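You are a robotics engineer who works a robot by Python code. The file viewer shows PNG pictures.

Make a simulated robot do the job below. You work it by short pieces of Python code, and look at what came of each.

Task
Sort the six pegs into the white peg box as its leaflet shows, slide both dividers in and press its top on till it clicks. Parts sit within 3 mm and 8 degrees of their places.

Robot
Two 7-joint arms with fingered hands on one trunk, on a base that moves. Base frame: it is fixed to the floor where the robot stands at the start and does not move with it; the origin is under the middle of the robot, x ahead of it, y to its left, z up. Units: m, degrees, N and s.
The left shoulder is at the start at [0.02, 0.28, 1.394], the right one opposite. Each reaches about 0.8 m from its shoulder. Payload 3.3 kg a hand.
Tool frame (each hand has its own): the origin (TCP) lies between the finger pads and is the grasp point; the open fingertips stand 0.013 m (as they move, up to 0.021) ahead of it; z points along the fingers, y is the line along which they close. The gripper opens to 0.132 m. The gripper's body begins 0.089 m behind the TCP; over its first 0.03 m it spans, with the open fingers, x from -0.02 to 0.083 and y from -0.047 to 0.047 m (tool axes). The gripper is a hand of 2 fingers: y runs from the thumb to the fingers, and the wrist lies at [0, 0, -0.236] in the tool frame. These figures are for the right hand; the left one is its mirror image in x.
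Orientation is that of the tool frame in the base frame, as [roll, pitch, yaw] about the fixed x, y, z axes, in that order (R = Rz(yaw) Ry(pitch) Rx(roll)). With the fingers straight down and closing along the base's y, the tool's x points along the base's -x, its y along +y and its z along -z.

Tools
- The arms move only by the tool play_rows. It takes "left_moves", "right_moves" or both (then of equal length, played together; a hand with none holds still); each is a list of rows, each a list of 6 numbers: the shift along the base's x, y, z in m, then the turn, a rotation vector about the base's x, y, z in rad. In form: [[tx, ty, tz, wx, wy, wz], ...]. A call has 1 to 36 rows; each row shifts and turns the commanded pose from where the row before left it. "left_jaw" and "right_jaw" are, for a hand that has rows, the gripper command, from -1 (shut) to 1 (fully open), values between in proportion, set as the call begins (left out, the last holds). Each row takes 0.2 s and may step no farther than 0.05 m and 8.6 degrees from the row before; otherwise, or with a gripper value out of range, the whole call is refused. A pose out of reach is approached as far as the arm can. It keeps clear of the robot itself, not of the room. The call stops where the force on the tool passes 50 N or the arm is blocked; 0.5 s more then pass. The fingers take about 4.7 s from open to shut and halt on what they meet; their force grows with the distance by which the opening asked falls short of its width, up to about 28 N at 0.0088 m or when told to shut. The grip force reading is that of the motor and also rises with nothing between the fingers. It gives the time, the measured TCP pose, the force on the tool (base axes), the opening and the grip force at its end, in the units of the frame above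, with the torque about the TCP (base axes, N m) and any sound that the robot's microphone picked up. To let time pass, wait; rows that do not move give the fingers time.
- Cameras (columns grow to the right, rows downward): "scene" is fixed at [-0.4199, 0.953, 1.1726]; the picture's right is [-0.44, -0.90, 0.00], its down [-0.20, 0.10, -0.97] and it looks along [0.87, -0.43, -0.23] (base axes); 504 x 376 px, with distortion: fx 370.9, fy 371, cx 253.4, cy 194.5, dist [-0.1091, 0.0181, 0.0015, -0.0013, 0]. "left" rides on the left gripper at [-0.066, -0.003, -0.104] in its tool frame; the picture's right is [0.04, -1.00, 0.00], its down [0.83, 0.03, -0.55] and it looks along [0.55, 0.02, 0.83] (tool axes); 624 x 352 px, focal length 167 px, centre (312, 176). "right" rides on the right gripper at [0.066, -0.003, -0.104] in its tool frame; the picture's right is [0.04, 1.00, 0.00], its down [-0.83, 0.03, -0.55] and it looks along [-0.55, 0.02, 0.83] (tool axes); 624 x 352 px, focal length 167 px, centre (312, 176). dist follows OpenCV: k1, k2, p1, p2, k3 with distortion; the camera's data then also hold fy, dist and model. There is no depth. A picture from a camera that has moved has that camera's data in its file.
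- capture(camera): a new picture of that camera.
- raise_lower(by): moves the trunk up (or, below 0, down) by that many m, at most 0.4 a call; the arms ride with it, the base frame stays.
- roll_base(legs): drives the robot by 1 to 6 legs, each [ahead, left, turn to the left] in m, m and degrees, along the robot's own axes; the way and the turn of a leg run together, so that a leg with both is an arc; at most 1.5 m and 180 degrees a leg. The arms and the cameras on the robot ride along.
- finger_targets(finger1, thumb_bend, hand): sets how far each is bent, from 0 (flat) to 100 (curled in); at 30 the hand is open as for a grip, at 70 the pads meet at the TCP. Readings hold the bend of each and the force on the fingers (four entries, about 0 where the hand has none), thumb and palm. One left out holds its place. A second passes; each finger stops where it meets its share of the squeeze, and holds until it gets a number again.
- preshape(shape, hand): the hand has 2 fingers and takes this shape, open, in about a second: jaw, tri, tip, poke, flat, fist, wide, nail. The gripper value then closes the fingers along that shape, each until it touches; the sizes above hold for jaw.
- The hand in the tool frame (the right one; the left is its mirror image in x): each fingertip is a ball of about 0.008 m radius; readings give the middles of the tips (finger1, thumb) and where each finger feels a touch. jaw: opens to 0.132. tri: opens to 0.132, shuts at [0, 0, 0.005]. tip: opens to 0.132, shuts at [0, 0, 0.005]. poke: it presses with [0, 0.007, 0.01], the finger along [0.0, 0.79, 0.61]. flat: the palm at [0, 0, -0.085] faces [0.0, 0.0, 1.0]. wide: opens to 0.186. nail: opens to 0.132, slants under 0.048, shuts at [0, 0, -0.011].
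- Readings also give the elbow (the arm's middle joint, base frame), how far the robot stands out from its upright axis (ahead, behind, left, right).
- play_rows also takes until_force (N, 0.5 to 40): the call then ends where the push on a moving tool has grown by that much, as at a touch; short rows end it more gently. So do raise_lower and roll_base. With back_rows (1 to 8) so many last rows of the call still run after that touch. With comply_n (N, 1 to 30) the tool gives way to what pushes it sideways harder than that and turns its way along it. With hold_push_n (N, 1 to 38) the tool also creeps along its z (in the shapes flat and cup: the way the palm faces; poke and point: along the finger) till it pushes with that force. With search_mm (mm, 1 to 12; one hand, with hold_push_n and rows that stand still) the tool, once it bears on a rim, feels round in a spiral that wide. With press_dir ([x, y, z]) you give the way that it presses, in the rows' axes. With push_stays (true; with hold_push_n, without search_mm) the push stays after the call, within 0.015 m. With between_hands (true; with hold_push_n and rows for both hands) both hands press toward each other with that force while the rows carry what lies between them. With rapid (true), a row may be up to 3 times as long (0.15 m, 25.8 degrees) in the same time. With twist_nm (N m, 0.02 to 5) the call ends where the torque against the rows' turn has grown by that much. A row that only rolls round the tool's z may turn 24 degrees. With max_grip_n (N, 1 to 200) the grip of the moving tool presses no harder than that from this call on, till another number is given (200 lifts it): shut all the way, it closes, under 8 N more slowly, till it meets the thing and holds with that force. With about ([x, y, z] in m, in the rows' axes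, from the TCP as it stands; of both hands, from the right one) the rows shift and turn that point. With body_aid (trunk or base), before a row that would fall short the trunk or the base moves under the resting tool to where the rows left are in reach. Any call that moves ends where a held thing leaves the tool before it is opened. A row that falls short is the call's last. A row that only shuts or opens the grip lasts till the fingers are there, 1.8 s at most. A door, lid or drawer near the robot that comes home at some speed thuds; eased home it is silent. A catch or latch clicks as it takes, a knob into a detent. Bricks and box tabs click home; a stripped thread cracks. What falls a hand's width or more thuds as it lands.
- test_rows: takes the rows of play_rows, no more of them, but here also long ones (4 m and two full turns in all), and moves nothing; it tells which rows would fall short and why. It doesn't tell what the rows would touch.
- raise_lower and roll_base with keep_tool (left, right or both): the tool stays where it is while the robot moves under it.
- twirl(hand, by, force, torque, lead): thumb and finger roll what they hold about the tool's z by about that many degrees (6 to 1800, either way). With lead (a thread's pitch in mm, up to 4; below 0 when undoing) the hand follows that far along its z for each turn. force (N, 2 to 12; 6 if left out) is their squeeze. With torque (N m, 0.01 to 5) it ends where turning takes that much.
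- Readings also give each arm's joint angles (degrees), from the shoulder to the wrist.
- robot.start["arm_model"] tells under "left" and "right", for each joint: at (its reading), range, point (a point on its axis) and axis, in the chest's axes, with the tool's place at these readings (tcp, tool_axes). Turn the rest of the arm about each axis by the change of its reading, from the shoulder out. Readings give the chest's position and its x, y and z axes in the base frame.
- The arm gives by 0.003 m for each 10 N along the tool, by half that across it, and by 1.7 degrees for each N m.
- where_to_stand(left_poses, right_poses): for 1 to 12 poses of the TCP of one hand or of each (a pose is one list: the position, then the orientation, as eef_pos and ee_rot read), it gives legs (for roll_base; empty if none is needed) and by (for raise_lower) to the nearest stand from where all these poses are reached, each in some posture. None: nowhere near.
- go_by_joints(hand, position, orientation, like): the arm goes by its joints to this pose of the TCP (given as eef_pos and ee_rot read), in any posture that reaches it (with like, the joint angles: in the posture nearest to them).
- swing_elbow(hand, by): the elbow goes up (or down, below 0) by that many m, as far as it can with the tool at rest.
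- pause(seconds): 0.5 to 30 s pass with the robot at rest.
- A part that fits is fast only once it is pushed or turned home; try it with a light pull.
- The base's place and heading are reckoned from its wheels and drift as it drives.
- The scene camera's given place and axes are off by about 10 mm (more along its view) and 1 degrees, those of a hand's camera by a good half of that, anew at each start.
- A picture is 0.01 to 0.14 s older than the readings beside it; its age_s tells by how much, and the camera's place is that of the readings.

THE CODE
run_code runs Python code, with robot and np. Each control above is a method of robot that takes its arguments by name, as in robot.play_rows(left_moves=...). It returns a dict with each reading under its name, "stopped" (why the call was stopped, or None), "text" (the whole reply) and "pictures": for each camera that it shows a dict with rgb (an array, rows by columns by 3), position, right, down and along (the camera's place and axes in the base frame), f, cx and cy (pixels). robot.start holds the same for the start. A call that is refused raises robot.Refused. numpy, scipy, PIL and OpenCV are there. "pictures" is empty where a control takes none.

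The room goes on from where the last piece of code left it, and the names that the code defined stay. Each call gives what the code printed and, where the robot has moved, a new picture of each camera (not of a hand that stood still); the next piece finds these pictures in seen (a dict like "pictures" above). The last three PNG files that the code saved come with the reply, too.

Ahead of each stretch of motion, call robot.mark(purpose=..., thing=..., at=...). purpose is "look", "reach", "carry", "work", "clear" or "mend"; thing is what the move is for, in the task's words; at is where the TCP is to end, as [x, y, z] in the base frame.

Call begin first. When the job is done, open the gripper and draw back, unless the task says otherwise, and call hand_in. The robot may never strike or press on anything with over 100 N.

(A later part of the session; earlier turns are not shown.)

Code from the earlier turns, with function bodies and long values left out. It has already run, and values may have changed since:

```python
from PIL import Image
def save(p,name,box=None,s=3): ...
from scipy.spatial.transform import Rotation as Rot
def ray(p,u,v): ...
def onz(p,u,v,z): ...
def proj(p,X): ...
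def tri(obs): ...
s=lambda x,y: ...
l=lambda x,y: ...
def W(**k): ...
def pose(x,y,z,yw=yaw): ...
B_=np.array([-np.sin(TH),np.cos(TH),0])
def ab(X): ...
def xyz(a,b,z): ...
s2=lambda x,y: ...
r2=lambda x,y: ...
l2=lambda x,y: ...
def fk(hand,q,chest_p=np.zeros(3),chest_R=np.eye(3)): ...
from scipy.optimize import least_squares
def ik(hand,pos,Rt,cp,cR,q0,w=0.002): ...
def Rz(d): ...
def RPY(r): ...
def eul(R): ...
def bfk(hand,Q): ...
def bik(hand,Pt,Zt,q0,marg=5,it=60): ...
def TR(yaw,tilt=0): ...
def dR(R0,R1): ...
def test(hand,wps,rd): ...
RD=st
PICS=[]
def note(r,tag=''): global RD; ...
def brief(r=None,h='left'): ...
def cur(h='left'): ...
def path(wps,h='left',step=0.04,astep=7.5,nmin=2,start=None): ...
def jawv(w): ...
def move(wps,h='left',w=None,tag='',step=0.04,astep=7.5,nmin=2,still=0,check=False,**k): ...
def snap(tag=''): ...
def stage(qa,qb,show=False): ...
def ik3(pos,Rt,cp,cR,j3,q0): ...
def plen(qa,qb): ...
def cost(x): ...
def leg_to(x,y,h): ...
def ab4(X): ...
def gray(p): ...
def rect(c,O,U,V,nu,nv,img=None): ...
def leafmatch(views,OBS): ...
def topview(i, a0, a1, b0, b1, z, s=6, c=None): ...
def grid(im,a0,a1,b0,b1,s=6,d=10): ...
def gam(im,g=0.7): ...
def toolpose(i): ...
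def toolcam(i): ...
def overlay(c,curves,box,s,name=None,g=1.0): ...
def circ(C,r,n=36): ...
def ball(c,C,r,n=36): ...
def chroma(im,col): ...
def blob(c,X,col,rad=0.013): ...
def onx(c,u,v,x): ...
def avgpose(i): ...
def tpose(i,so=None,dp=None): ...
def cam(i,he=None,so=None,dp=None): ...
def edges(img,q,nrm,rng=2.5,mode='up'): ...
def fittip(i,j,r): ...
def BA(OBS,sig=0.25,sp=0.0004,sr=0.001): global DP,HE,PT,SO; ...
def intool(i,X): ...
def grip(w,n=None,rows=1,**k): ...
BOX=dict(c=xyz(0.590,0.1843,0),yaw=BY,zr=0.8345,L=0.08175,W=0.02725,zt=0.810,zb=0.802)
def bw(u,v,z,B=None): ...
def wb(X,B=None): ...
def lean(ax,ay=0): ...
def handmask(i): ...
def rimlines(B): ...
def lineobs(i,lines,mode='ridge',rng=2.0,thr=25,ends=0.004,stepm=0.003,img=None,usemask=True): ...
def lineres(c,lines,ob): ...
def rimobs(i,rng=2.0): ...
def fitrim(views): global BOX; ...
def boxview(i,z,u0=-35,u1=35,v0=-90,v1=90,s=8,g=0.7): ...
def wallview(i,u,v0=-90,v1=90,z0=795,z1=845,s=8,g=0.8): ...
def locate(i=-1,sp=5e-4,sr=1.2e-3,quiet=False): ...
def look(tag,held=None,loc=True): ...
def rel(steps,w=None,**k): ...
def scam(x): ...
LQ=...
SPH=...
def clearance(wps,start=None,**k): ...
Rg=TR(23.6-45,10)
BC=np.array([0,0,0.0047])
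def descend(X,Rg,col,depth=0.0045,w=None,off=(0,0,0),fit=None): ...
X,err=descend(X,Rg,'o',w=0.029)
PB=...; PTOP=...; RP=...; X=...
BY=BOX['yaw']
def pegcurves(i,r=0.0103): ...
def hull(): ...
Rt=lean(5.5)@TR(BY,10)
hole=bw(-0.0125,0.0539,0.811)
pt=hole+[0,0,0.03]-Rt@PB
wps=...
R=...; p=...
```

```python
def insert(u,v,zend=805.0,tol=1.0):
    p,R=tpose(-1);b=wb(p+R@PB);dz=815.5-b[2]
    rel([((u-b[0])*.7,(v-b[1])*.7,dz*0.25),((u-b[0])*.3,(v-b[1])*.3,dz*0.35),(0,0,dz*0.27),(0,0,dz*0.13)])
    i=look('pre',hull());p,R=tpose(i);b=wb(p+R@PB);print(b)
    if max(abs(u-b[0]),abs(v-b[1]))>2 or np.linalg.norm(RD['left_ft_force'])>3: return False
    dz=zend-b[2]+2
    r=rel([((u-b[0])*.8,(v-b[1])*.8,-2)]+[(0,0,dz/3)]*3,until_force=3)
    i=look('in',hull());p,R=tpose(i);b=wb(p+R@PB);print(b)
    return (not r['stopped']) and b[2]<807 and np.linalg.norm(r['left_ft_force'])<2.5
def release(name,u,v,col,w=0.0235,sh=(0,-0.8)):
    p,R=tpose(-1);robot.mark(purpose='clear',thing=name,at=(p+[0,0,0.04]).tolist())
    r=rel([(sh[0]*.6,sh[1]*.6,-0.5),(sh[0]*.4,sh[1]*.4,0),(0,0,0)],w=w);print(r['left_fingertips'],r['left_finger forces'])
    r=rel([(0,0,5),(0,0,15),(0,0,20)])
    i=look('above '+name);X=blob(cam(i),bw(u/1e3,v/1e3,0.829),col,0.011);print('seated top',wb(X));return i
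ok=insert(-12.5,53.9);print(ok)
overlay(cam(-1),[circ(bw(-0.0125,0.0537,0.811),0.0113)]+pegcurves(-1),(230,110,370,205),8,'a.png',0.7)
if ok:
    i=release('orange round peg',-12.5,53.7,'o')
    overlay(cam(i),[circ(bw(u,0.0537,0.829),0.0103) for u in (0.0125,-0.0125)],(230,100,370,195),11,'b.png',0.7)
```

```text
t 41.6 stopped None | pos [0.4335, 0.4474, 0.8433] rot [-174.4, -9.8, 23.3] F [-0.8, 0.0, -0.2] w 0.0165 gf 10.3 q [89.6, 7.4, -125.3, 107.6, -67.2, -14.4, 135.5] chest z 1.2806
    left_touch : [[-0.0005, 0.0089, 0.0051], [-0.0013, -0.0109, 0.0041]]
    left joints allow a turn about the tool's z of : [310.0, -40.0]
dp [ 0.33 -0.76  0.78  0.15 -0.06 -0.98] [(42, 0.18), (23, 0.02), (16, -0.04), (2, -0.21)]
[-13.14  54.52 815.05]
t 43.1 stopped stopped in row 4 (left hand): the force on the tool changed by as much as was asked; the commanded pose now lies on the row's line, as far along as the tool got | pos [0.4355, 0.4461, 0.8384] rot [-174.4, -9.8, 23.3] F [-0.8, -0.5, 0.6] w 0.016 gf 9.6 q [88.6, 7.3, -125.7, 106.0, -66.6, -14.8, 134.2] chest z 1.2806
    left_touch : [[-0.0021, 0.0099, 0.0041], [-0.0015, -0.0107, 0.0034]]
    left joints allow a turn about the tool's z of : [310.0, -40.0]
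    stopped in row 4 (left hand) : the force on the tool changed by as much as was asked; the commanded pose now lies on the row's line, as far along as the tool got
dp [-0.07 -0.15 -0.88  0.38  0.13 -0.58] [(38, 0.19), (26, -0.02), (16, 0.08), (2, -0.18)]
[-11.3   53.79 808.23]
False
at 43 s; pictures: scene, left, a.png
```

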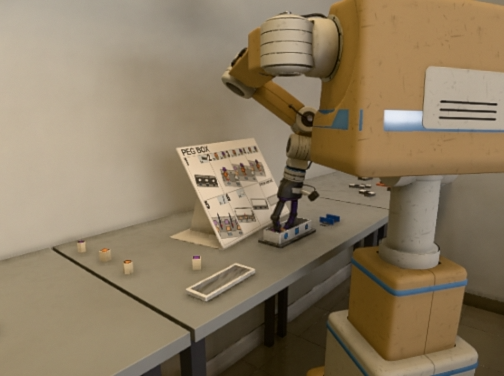

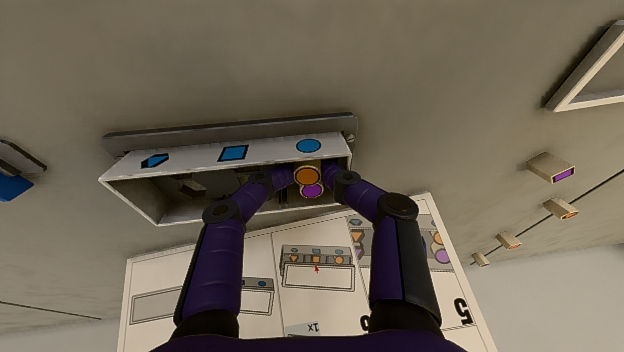

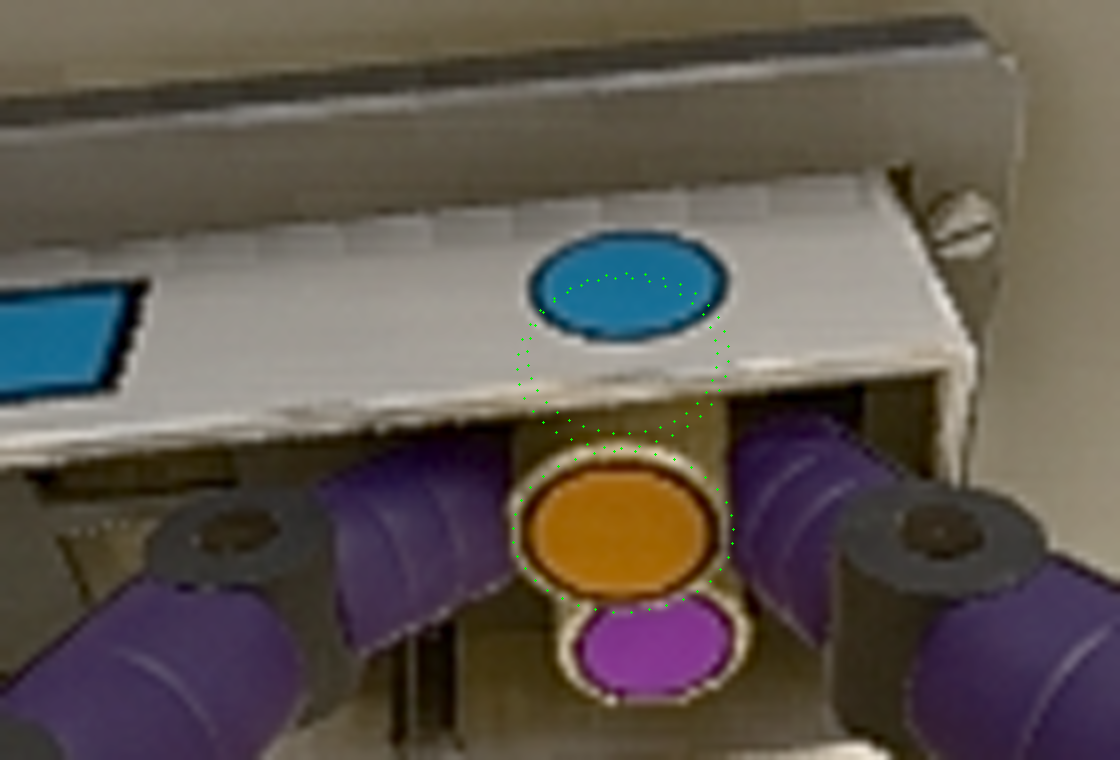

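```python
def ringfit(i,C0,n0,r=None,zfix=False):
    tc=toolcam(i);g=tc['rgb'][...,0].astype(np.float32)
    def curve(x):
        Rr=Rot.from_rotvec([x[3],x[4],0]).as_matrix()@n0
        return circ([0,0,0],x[5],72)@Rr.T+x[:3]
    x=np.r_[C0,0,0,r or 0.0088]
    for it in range(3):
        q=proj(tc,curve(x));t=np.roll(q,-1,0)-np.roll(q,1,0);t/=np.linalg.norm(t,axis=1,keepdims=True);n=np.stack([-t[:,1],t[:,0]],1);n*=np.sign(((q-q.mean(0))*n).sum(1))[:,None]
        E,s_=edges(g,q,n,1.5,'valley');m=s_>8
        f=lambda y:np.r_[((proj(tc,curve(y))-E)*n).sum(1)[m],(y[5]-r)*1e5 if r else (y[2]-C0[2])*1e5]
        o=least_squares(f,x,x_scale=[1e-3]*3+[.05,.05,1e-3],loss='soft_l1',f_scale=0.15);x=o.x
    print(i,PICS[i]['tag'],(x[:3]*1000).round(2),np.degrees(x[3:5]).round(1),round(x[5]*1000,2),np.std(o.fun).round(2));return x
N=len(PICS)
for i in range(N-4,N): ringfit(i,PTOP,RP)
for i in (8,9,10,11): ringfit(i,np.array([0.0008,0,0.0009]),np.eye(3))
for i in range(N-3,N): print(wb(blob(cam(i),bw(0.0125,0.0537,0.829),'p',0.0095)), wb(tpose(i)[0]),wb(avgpose(i)[0]))
print(RD['text'])
```

```text
16 grip o round [ 0.02 -0.14  0.64] [-0.   0.4] 8.72 0.09
17 hover o round [ 0.06 -0.17  0.64] [0.1 0.5] 8.73 0.08
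18 pre [ 0.01 -0.17  0.64] [-0.2  0.4] 8.72 0.09
19 in [-0.13  0.2   0.64] [ 0.8 -0.6] 8.79 0.09
8 grip p round [0.93 0.28 0.9 ] [-0.5  0.1] 8.64 0.07
9 hover p round [0.9  0.32 0.9 ] [-0.4  0.2] 8.63 0.07
10 pre p round [0.9  0.33 0.9 ] [-0.2  0.3] 8.64 0.07
11 in p round [0.87 0.33 0.9 ] [-0.4  0.2] 8.62 0.08
[  6.14  49.06 829.  ] [-12.73  51.51 868.63] [-12.42  51.71 869.28]
[ 14.97  54.2  829.  ] [-13.22  51.66 843.54] [-13.21  52.49 842.76]
[ 12.8   53.96 829.  ] [-11.41  50.93 836.72] [-11.28  51.03 837.6 ]
t: 43.1
left_eef_pos: [0.4355, 0.4461, 0.8384]
left_ee_rot: [-174.4, -9.8, 23.3]
left_ft_force: [-0.8, -0.5, 0.6]
left_wrist_torque: [0.02, -0.04, -0.01]
left_grip_width: 0.016
left_grip_force: 9.6
left_shape: jaw
left_bend: [66.0, 65.0]
left_finger forces: [8.5, 0.0, 0.0, 0.1, 8.3, 0.0]
left_fingertips: [[0.0012, 0.0154, 0.005], [0.0005, -0.0158, 0.0037]]
left_touch: [[-0.0021, 0.0099, 0.0041], [-0.0015, -0.0107, 0.0034]]
left_joint angles: [88.6, 7.3, -125.7, 106.0, -66.6, -14.8, 134.2]
left_elbow: [0.4565, 0.55, 1.2525]
right_eef_pos: [0.3134, -0.0579, 1.1058]
right_ee_rot: [180.0, -0.2, 167.9]
right_ft_force: [0.1, -0.2, -0.6]
right_wrist_torque: [-0.07, -0.04, -0.02]
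right_grip_width: 0.1319
right_grip_force: 0.0
right_shape: jaw
right_bend: [30.0, 30.0]
right_finger forces: [0.0, 0.1, 0.1, 0.0, 0.0, 0.0]
right_fingertips: [[0.0002, 0.0738, 0.0054], [-0.0001, -0.0744, 0.0053]]
right_joint angles: [135.4, 52.7, -113.9, 128.9, -84.1, 28.3, 71.9]
right_elbow: [0.1509, -0.191, 1.4131]
left joints allow a turn about the tool's z of: [310.0, -40.0]
trunk travel left (down, up): [-0.562, 0.199]
robot x, y, heading: [0.0897, 0.3299, -12.0]
stands out: [0.374, 0.286, 0.359, 0.566]
chest position: [0.0947, 0.3267, 1.2806]
chest axes: [[0.9777, -0.2097, -0.0123], [0.2097, 0.9778, 0.0011], [0.0118, -0.0036, 0.9999]]
stopped in row 4 (left hand): the force on the tool changed by as much as was asked; the commanded pose now lies on the row's line, as far along as the tool got
at 43 s; pictures: none, as the robot has not moved
```

```python
r=rel([(-1.0,0.2,-0.3),(0,0,-1.2),(0,0,-1.2),(0,0,-1.2)],until_force=4)
i=look('in',hull());p,R=tpose(i);print(wb(p+R@PB),r['left_wrist_torque']);ringfit(i,PTOP,RP)
overlay(cam(-1),[circ(bw(-0.0125,0.0537,0.811),0.0113)]+pegcurves(-1),(230,110,370,205),8,'a.png',0.7);
```

```text
t 44.2 stopped None | pos [0.4329, 0.4471, 0.8331] rot [-174.4, -9.8, 23.3] F [0.0, 0.3, 0.6] w 0.0159 gf 9.7 q [88.0, 7.2, -126.0, 105.9, -66.4, -15.4, 134.3] chest z 1.2806
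    left_touch : [[-0.0007, 0.0098, 0.0053], [-0.0013, -0.0109, 0.0045]]
    left joints allow a turn about the tool's z of : [310.0, -40.0]
dp [ 0.14  0.19  0.39  0.23 -0.07 -0.17] [(31, 0.04), (27, -0.09), (16, 0.01), (0, nan)]
[-13.13  55.38 804.62] [0.0, -0.03, -0.03]
20 in [-0.27  0.23  0.64] [0.5 1.3] 8.75 0.11
at 44 s; pictures: scene, left, a.png
```

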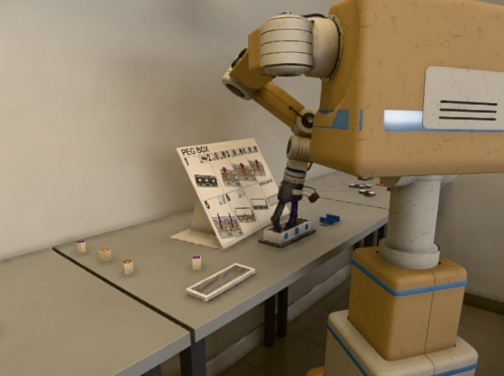

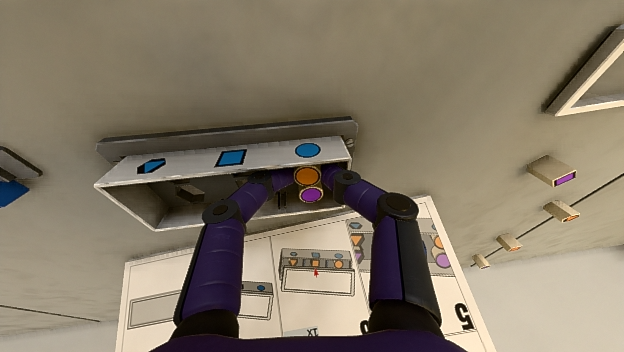

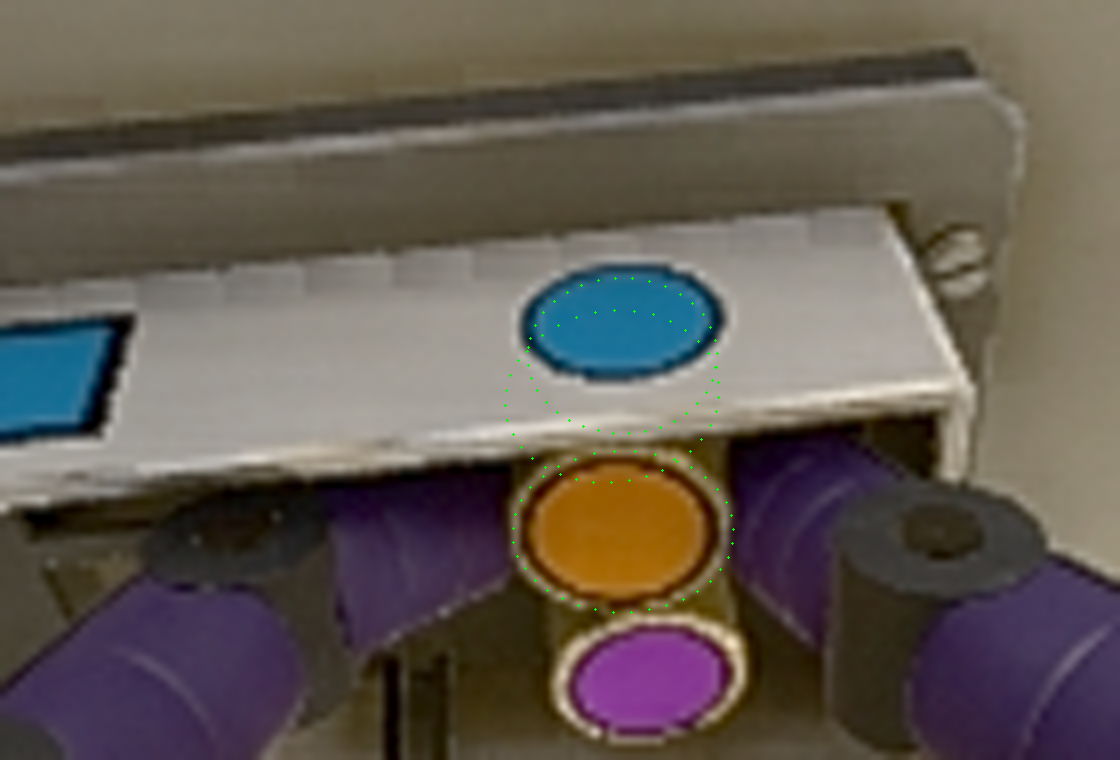

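```python
i=release('orange round peg',-12.5,53.7,'o',sh=(0,-1.4))
overlay(cam(i),[circ(bw(u,0.0537,0.829),0.0103) for u in (0.0125,-0.0125)],(230,100,370,195),9,'b.png',0.7)
rows_=[]
for k in ('p sq','o sq','o hex','p hex'):
    a,b,_=ab4(PT[k]);a=round(a);b=round(b);bx=(a-20,a+20,b-20,b+20)
    rows_.append(np.hstack([grid(topview(j,*bx,826,s=8),*bx,s=8) for j in (0,4,5,13,14)]))
Image.fromarray(np.vstack(rows_)).save('a.png')
```

```text
t 45.6 stopped None | pos [0.4351, 0.4458, 0.8328] rot [-174.4, -9.8, 23.3] F [1.1, -0.4, 0.7] w 0.0228 gf 0.1 q [87.9, 6.9, -125.9, 105.3, -66.5, -15.2, 134.1] chest z 1.2806
    left_touch : [None, [-0.0015, -0.0312, -0.0004]]
    left joints allow a turn about the tool's z of : [310.0, -40.0]
[[-0.0005, 0.019, 0.0056], [-0.0001, -0.0193, 0.0042]] [0.1, 0.0, 0.0, 0.0, 1.7, 0.0]
t 46.8 stopped None | pos [0.4341, 0.4465, 0.8725] rot [-174.4, -9.8, 23.3] F [-0.7, -0.2, 0.5] w 0.0223 gf 0.0 q [93.3, 8.5, -122.1, 111.7, -70.4, -11.6, 137.9] chest z 1.2806
    left joints allow a turn about the tool's z of : [310.0, -30.0]
dp [ 0.65 -0.11  0.17  0.23 -0.08 -0.44] [(52, 0.1), (19, -0.1), (16, 0.05), (8, -0.15)]
seated top [-12.72  54.08 829.  ]
at 47 s; pictures: scene, left, b.png, a.png
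```

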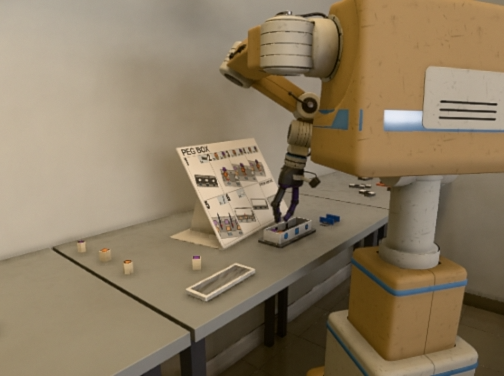

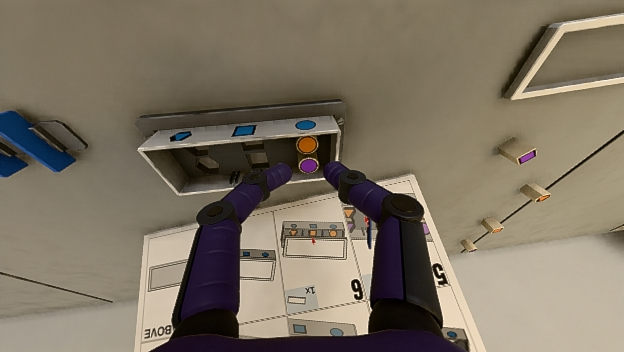

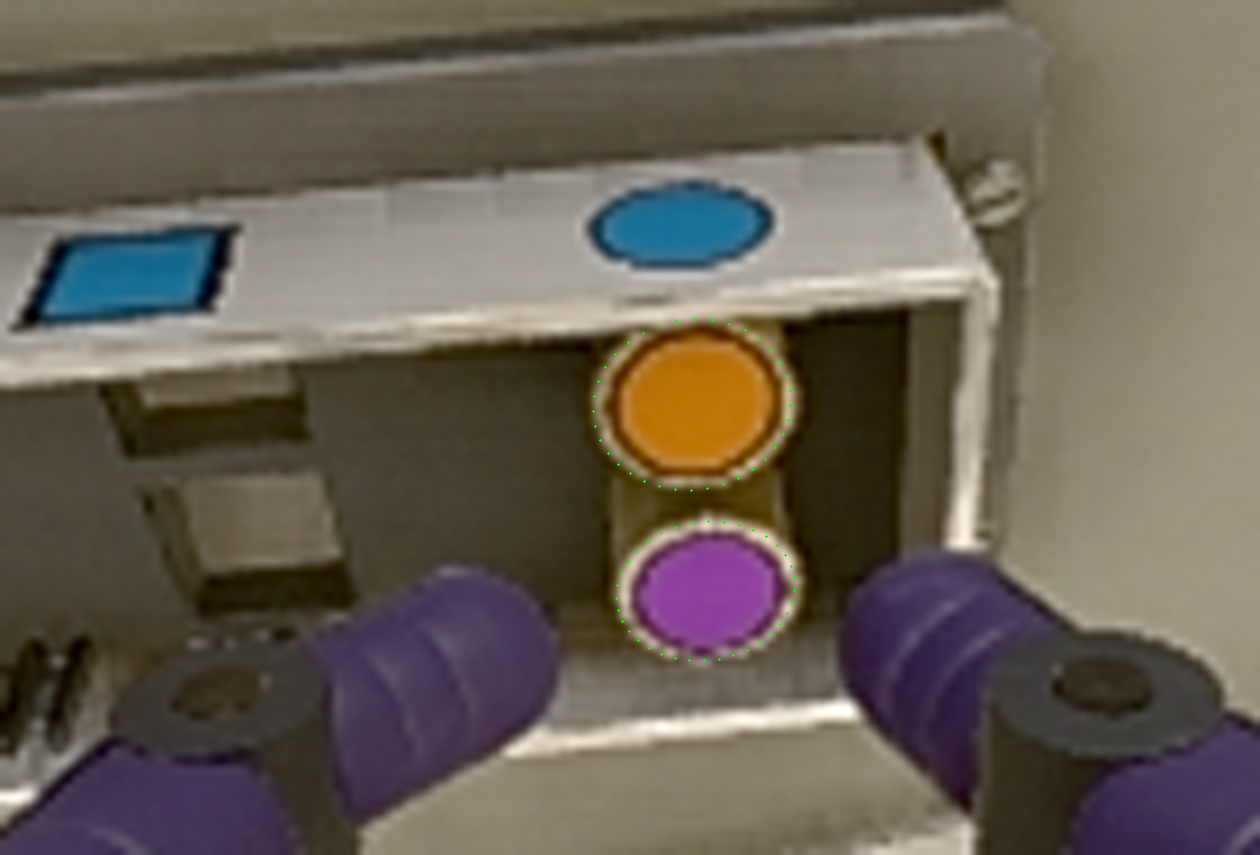

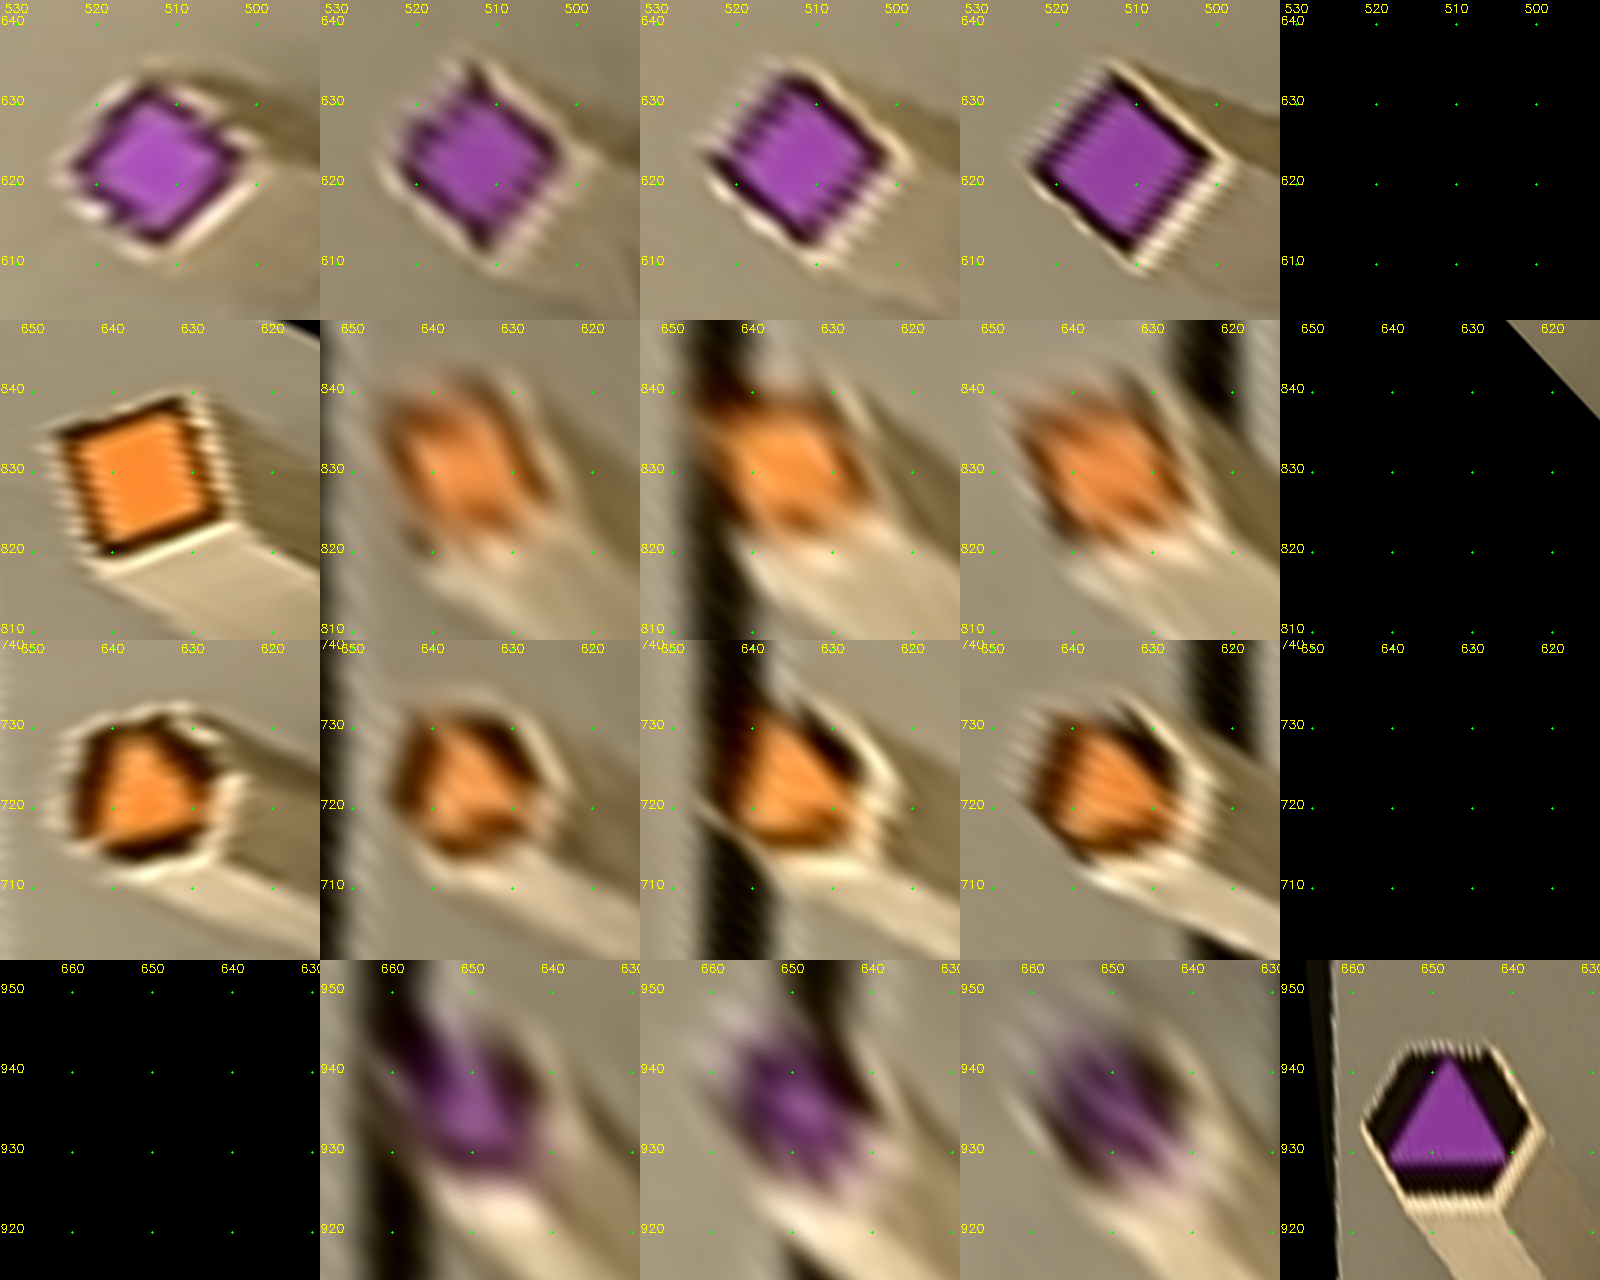

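```python
def poly(n,af,yaw=0,m=8,trim=0.0):
    # n-gon with a face normal along +x, af = half width across flats
    out=[];hl=af*np.tan(np.pi/n)
    for k in range(n):
        t=np.linspace(-1+trim,1-trim,m)*hl;out.append(np.stack([af+0*t,t,0*t],1)@Rz(yaw+360/n*k).T)
    return np.vstack(out)
def polyfit(c,X,n,af,yaw,mode,R0=np.eye(3),tilt=False,fixaf=False,rng=1.5):
    g=c['rgb'][...,0].astype(np.float32);m=10
    cv=lambda x:poly(n,x[3],0,m,0.3)@(R0@Rot.from_rotvec([x[5],x[6],0]).as_matrix()@Rz(np.degrees(x[4]))).T+x[:3]
    x=np.r_[X,af,np.radians(yaw),0,0]
    for it in range(4):
        q=proj(c,cv(x));Q=q.reshape(n,m,2);t=Q[:,-1]-Q[:,0];t/=np.linalg.norm(t,axis=1,keepdims=True);nn=np.repeat(np.stack([-t[:,1],t[:,0]],1),m,0);nn*=np.sign(((q-q.mean(0))*nn).sum(1))[:,None]
        E,s_=edges(g,q,nn,rng,mode);ok=s_>10
        f=lambda y:np.r_[((proj(c,cv(y))-E)*nn).sum(1)[ok],((y[3]-af) if fixaf else (y[2]-X[2]))*1e5,y[5:7]*(1 if tilt else 1e4)]
        o=least_squares(f,x,x_scale=[1e-3]*4+[.05]*3,loss='soft_l1',f_scale=0.2);x=o.x
    print('poly',(x[:3]*1000).round(2),'af',round(x[3]*1000,2),'yaw',round(np.degrees(x[4]),2),'tilt',np.degrees(x[5:]).round(1),ok.sum(),np.std(o.fun).round(2))
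    return x[:3],np.degrees(x[4]),x
X=xyz(0.6225,0.512,0.826);yw=23.6-41;Rg=TR(yw)
wps=[(xyz(0.59,0.37,0.885),TR(23.6-20,5)),(X+[0,0,0.05]-0.02*B_,Rg),(X+[0,0,0.035],Rg)]
print(clearance(wps))
robot.mark(purpose='reach',thing='purple square peg',at=X.tolist())
r=move(wps,w=0.031,step=0.035,start=tpose(-1),check=True,still=1)
i=look('over p sq',loc=False);X=blob(cam(i),X,'p')
X,yw,_=polyfit(cam(i),X,4,0.0078,yw,'valley');print(ab4(X),yw-23.6)
overlay(cam(i),[poly(4,0.0094,yw)+X,poly(4,0.0094,yw)+X-[0,0,0.028]],(250,115,370,195),12,'b.png');
```

```text
0.06
t 50.0 stopped None | pos [0.3649, 0.7172, 0.8611] rot [179.8, 0.0, -17.1] F [1.0, -0.7, 0.1] w 0.0293 gf 0.0 q [89.4, 85.4, -124.2, 128.5, -60.8, -21.1, 32.5] chest z 1.2797
    left joints allow a turn about the tool's z of : [200.0, -140.0]
poly [364.41 718.4  826.  ] af 7.67 yaw -17.92 tilt [0. 0.] 40 0.17
[621.5 512.4 826. ] -41.52017830880888
at 50 s; pictures: scene, left, b.png
```

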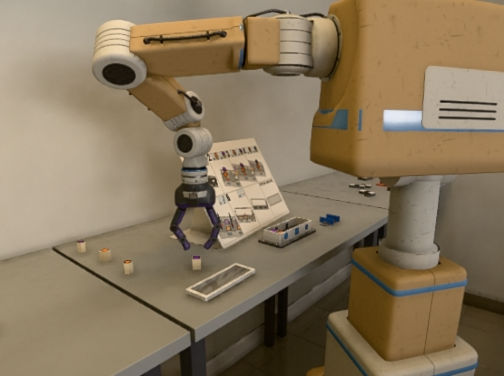

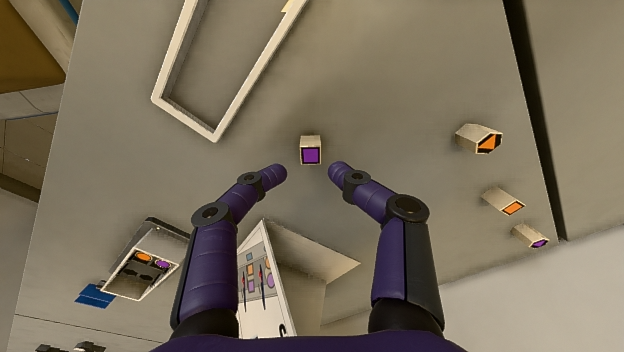

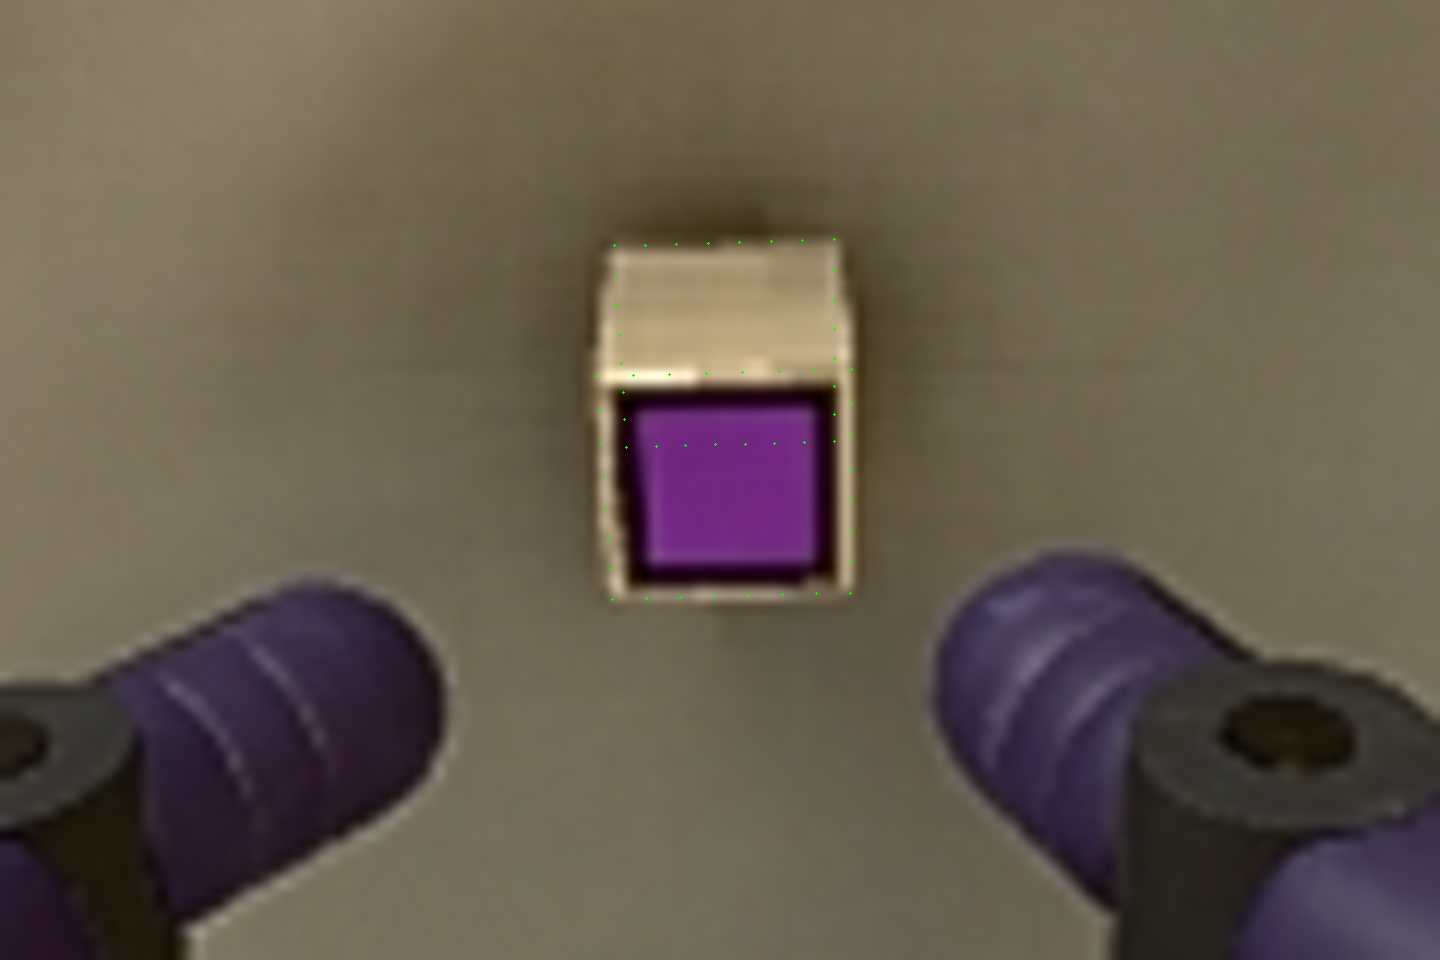

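```python
def inhand(tag,X,n,af,yw,mode,col):
    global PTOP,PB,RP
    i=look(tag,loc=False);X=blob(cam(i),X,col,0.0095);X,yw,_=polyfit(cam(i),X,n,af,yw,mode);p,R=tpose(i)
    PTOP=R.T@(X-p);PB=R.T@(X-[0,0,0.028]-p);RP=R.T@Rz(yw);print((PTOP*1000).round(2),(PB*1000).round(2),eul(RP).round(1));return X,yw
def pegcurves(i,n=4,af=0.0095):
    p,R=tpose(i);return [(poly(n,af)@RP.T+c)@R.T+p for c in (PTOP,PB)]
Rg=TR(yw)
X,err=descend(X,Rg,'p',depth=0.0055)
if np.abs(err).max()<1.8:
    grip(0,10,rows=2)
    X,yw=inhand('grip p sq',X,4,0.0077,yw,'valley','p')
    overlay(cam(-1),pegcurves(-1),(250,125,370,205),12,'b.png')
```

```text
t 51.2 stopped None | pos [0.3641, 0.7172, 0.8259] rot [179.7, 0.0, -18.1] F [0.8, -0.2, -0.7] w 0.0293 gf 0.1 q [82.6, 81.4, -126.9, 122.5, -50.5, -23.2, 27.0] chest z 1.2797
    left joints allow a turn about the tool's z of : [200.0, -140.0]
peg [621.8 510.7 826. ] tri [618.2 515.  834.3] err [ 1.09  0.28 -0.25]
t 52.7 stopped None | pos [0.3634, 0.7176, 0.8265] rot [-179.8, 0.0, -18.2] F [0.4, 0.1, 0.9] w 0.0152 gf 9.8 q [82.6, 81.2, -126.9, 122.9, -50.9, -23.8, 27.7] chest z 1.2797
    left_mean force : [0.04, -0.06, -0.01]
    left_touch : [[0.0004, 0.0089, 0.0049], [-0.0002, -0.0104, 0.0039]]
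    right_mean force : [-0.13, -0.31, -0.06]
    left joints allow a turn about the tool's z of : [200.0, -140.0]
   tips [[0.0009, 0.015, 0.0046], [0.0, -0.0156, 0.0047]] [8.9, 0.0, 0.0, 0.1, 8.8, 0.0] [66.0, 65.0]
poly [363.64 717.04 826.  ] af 7.91 yaw -19.46 tilt [0. 0.] 40 0.26
[ 0.61  0.28 -0.73] [ 0.64  0.35 27.27] [1.799e+02 1.000e-01 1.300e+00]
at 53 s; pictures: scene, left, b.png
```

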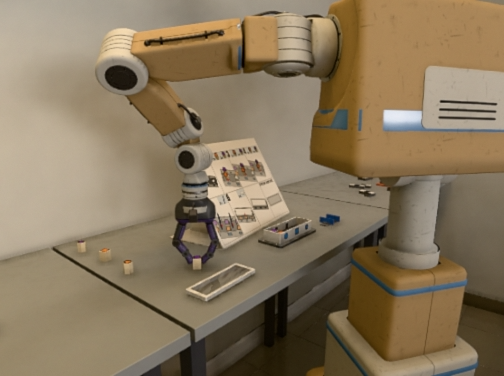

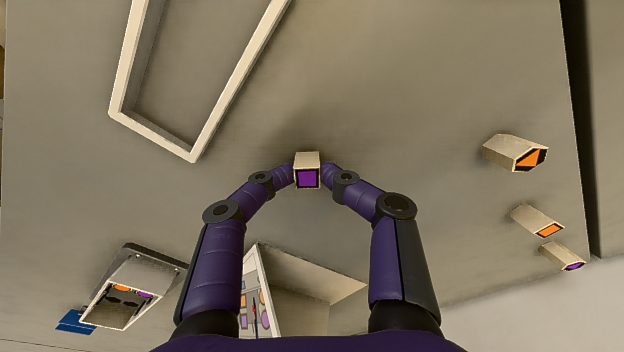

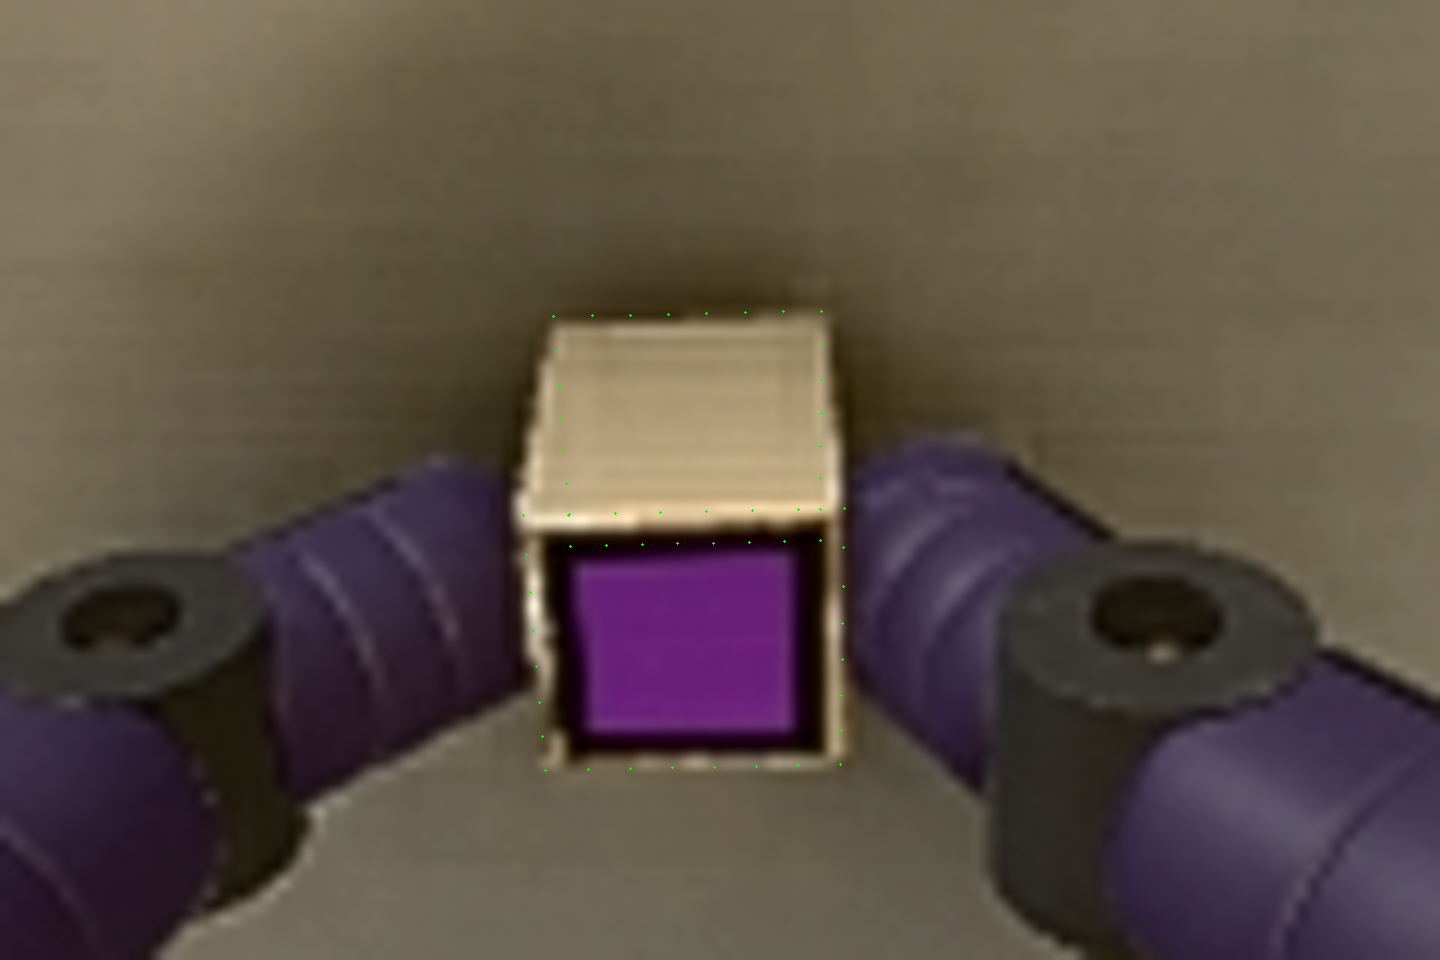

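```python
Rt=Rz(BY)@RP.T;hole=bw(0.0125,0,0.811);pt=hole+[0,0,0.03]-Rt@PB
p,R=tpose(-1)
wps=[(p+[0,0,0.02],R),(xyz(0.61,0.45,0.88),TR(23.6-33)),(xyz(0.60,0.33,0.887),TR(23.6-16)),(pt+[0,0,0.008]+0.02*B_,Rt),(pt,Rt)]
print(clearance(wps))
robot.mark(purpose='carry',thing='purple square peg',at=(hole-[0,0,0.009]-Rt@PB).tolist())
r=move(wps,step=0.033,start=(p,R),check=True,still=1)
i=look('hover p sq',hull());p,R=tpose(i);print(wb(p+R@PB),eul(Rz(-BY)@R@RP).round(2))
def holec(n,af,u,v,z=0.811): return poly(n,af,BOX['yaw'])+bw(u/1e3,v/1e3,z)
overlay(cam(i),[holec(4,0.0105,12.5,0),holec(4,0.0105,-12.5,0)]+pegcurves(i),(230,100,370,195),11,'b.png',0.7);
```

```text
0.057
t 56.4 stopped None | pos [0.479, 0.4103, 0.8685] rot [179.8, 0.0, 25.8] F [-0.6, 0.0, 0.0] w 0.0147 gf 10.3 q [85.2, 17.8, -108.1, 95.0, -70.3, -7.0, 114.8] chest z 1.2802
    left_touch : [[0.0007, 0.0088, 0.0054], [0.001, -0.0091, 0.0036]]
    left joints allow a turn about the tool's z of : [300.0, -60.0]
dp [ 0.65  0.23  0.16 -0.08 -0.31  1.71] [(52, 0.15), (15, -0.29), (16, 0.09), (16, -0.05)]
[ 14.61  -1.08 840.64] [-0.4   0.03  0.16]
at 56 s; pictures: scene, left, b.png
```

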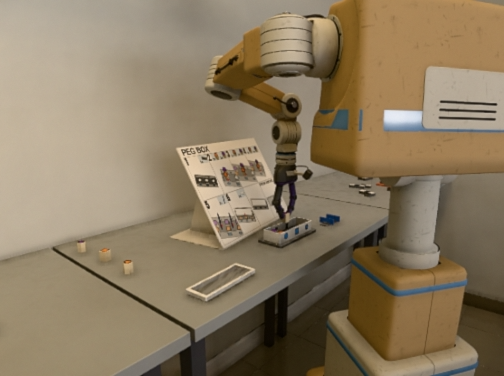

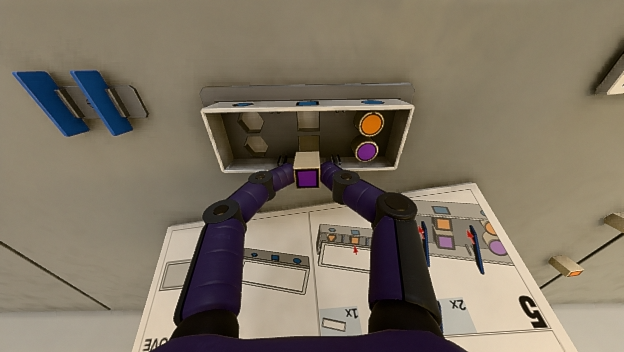

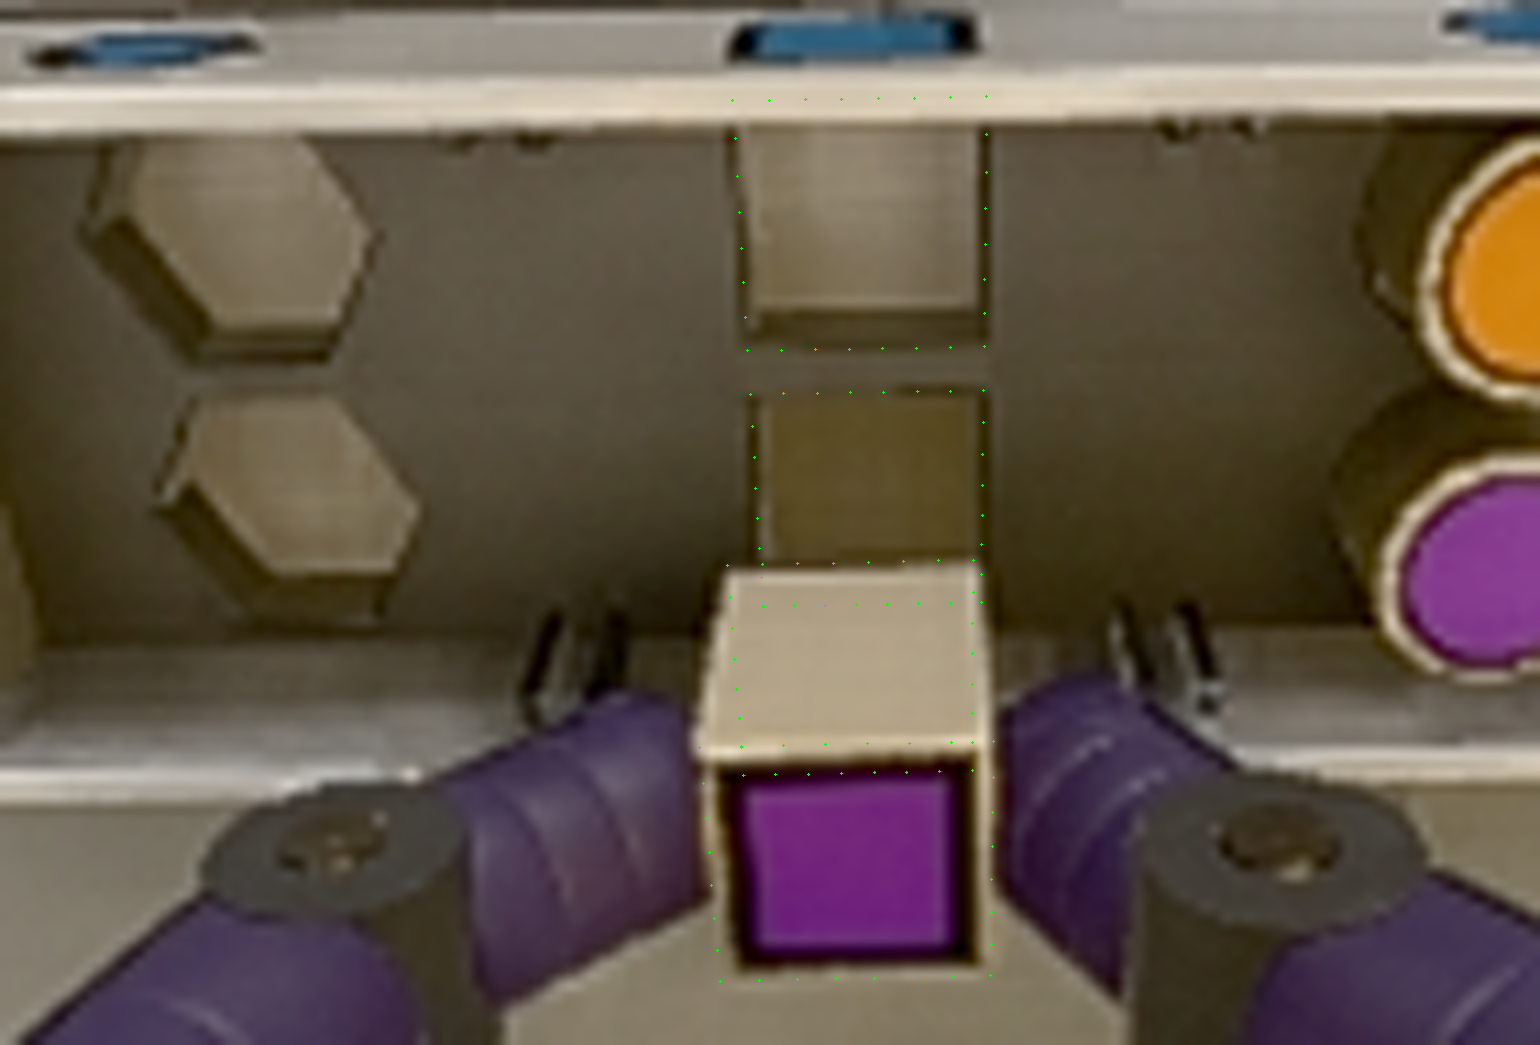

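```python
def insert(u,v,zend=805.0):
    p,R=tpose(-1);b=wb(p+R@PB);dz=815.0-b[2]
    rel([((u-b[0])*.8,(v-b[1])*.8,dz*0.2),((u-b[0])*.2,(v-b[1])*.2,dz*0.38),(0,0,dz*0.29),(0,0,dz*0.13)])
    i=look('pre',hull());p,R=tpose(i);b=wb(p+R@PB);print(b)
    if max(abs(u-b[0]),abs(v-b[1]))>2 or np.linalg.norm(RD['left_ft_force'])>3: return False
    dz=zend-b[2]+1.5
    r=rel([((u-b[0])*.6,(v-b[1])*.6,-1.5)]+[(0,0,dz/4)]*4,until_force=4)
    i=look('in',hull());p,R=tpose(i);b=wb(p+R@PB);print(b)
    return b[2]<806.5 and np.linalg.norm(r['left_ft_force'][:2])<2.5
ok=insert(12.3,0,802);print(ok)
overlay(cam(-1),[holec(4,0.0105,12.5,0)]+pegcurves(-1),(230,110,370,205),8,'a.png',0.7)
if ok:
    i=release('purple square peg',12.5,0,'p',w=0.026,sh=(0,0))
    overlay(cam(i),[holec(4,0.0095,12.5,0,0.829)],(230,100,370,195),11,'b.png',0.7)
```

```text
t 57.6 stopped None | pos [0.4749, 0.4105, 0.8421] rot [179.8, 0.0, 25.8] F [0.6, 0.3, 0.4] w 0.0147 gf 9.7 q [81.8, 16.9, -109.5, 92.1, -67.8, -9.3, 112.7] chest z 1.2802
    left_touch : [[0.0, 0.0091, 0.004], [-0.0005, -0.0105, 0.0041]]
    left joints allow a turn about the tool's z of : [300.0, -60.0]
dp [ 1.01 -0.71 -0.39 -0.12 -0.23  0.13] [(40, 0.02), (3, -1.24), (16, 0.04), (16, -0.09)]
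[ 1.1320e+01 -3.0000e-02  8.1439e+02]
t 58.9 stopped None | pos [0.4771, 0.4105, 0.8303] rot [-179.9, -0.2, 25.7] F [0.5, -0.8, 0.2] w 0.0147 gf 9.6 q [80.2, 15.9, -110.3, 89.6, -66.8, -10.0, 111.3] chest z 1.2802
    left_touch : [[-0.0002, 0.009, 0.0057], [-0.0001, -0.0097, 0.0035]]
    left joints allow a turn about the tool's z of : [300.0, -70.0]
dp [ 0.81 -0.54 -1.03  0.11 -0.35 -0.04] [(50, 0.1), (13, -0.54), (16, 0.31), (16, -0.09)]
[1.2250e+01 2.0000e-02 8.0157e+02]
True
t 60.3 stopped None | pos [0.4773, 0.4107, 0.8304] rot [-179.9, -0.2, 25.9] F [0.3, -0.9, 0.6] w 0.0245 gf 0.0 q [80.2, 15.9, -110.3, 89.6, -66.8, -10.0, 111.4] chest z 1.2802
    left_mean force : [-0.36, 0.16, -0.14]
    right_mean force : [0.25, -0.08, -0.14]
    left joints allow a turn about the tool's z of : [300.0, -70.0]
[[0.0, 0.0202, 0.0046], [-0.0006, -0.0209, 0.0054]] [0.0, 0.0, 0.1, 0.1, 0.0, 0.1]
t 61.4 stopped None | pos [0.4775, 0.4121, 0.8692] rot [180.0, -0.3, 25.9] F [0.0, -1.3, 0.6] w 0.0245 gf 0.0 q [84.7, 17.7, -107.1, 95.4, -71.8, -7.7, 115.4] chest z 1.2802
    left joints allow a turn about the tool's z of : [300.0, -60.0]
dp [ 1.1  -0.88 -0.2   0.01 -0.02 -0.66] [(52, 0.06), (16, 0.06), (16, -0.01), (16, 0.02)]
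seated top [1.242e+01 3.000e-01 8.290e+02]
at 61 s; pictures: scene, left, a.png, b.png
```

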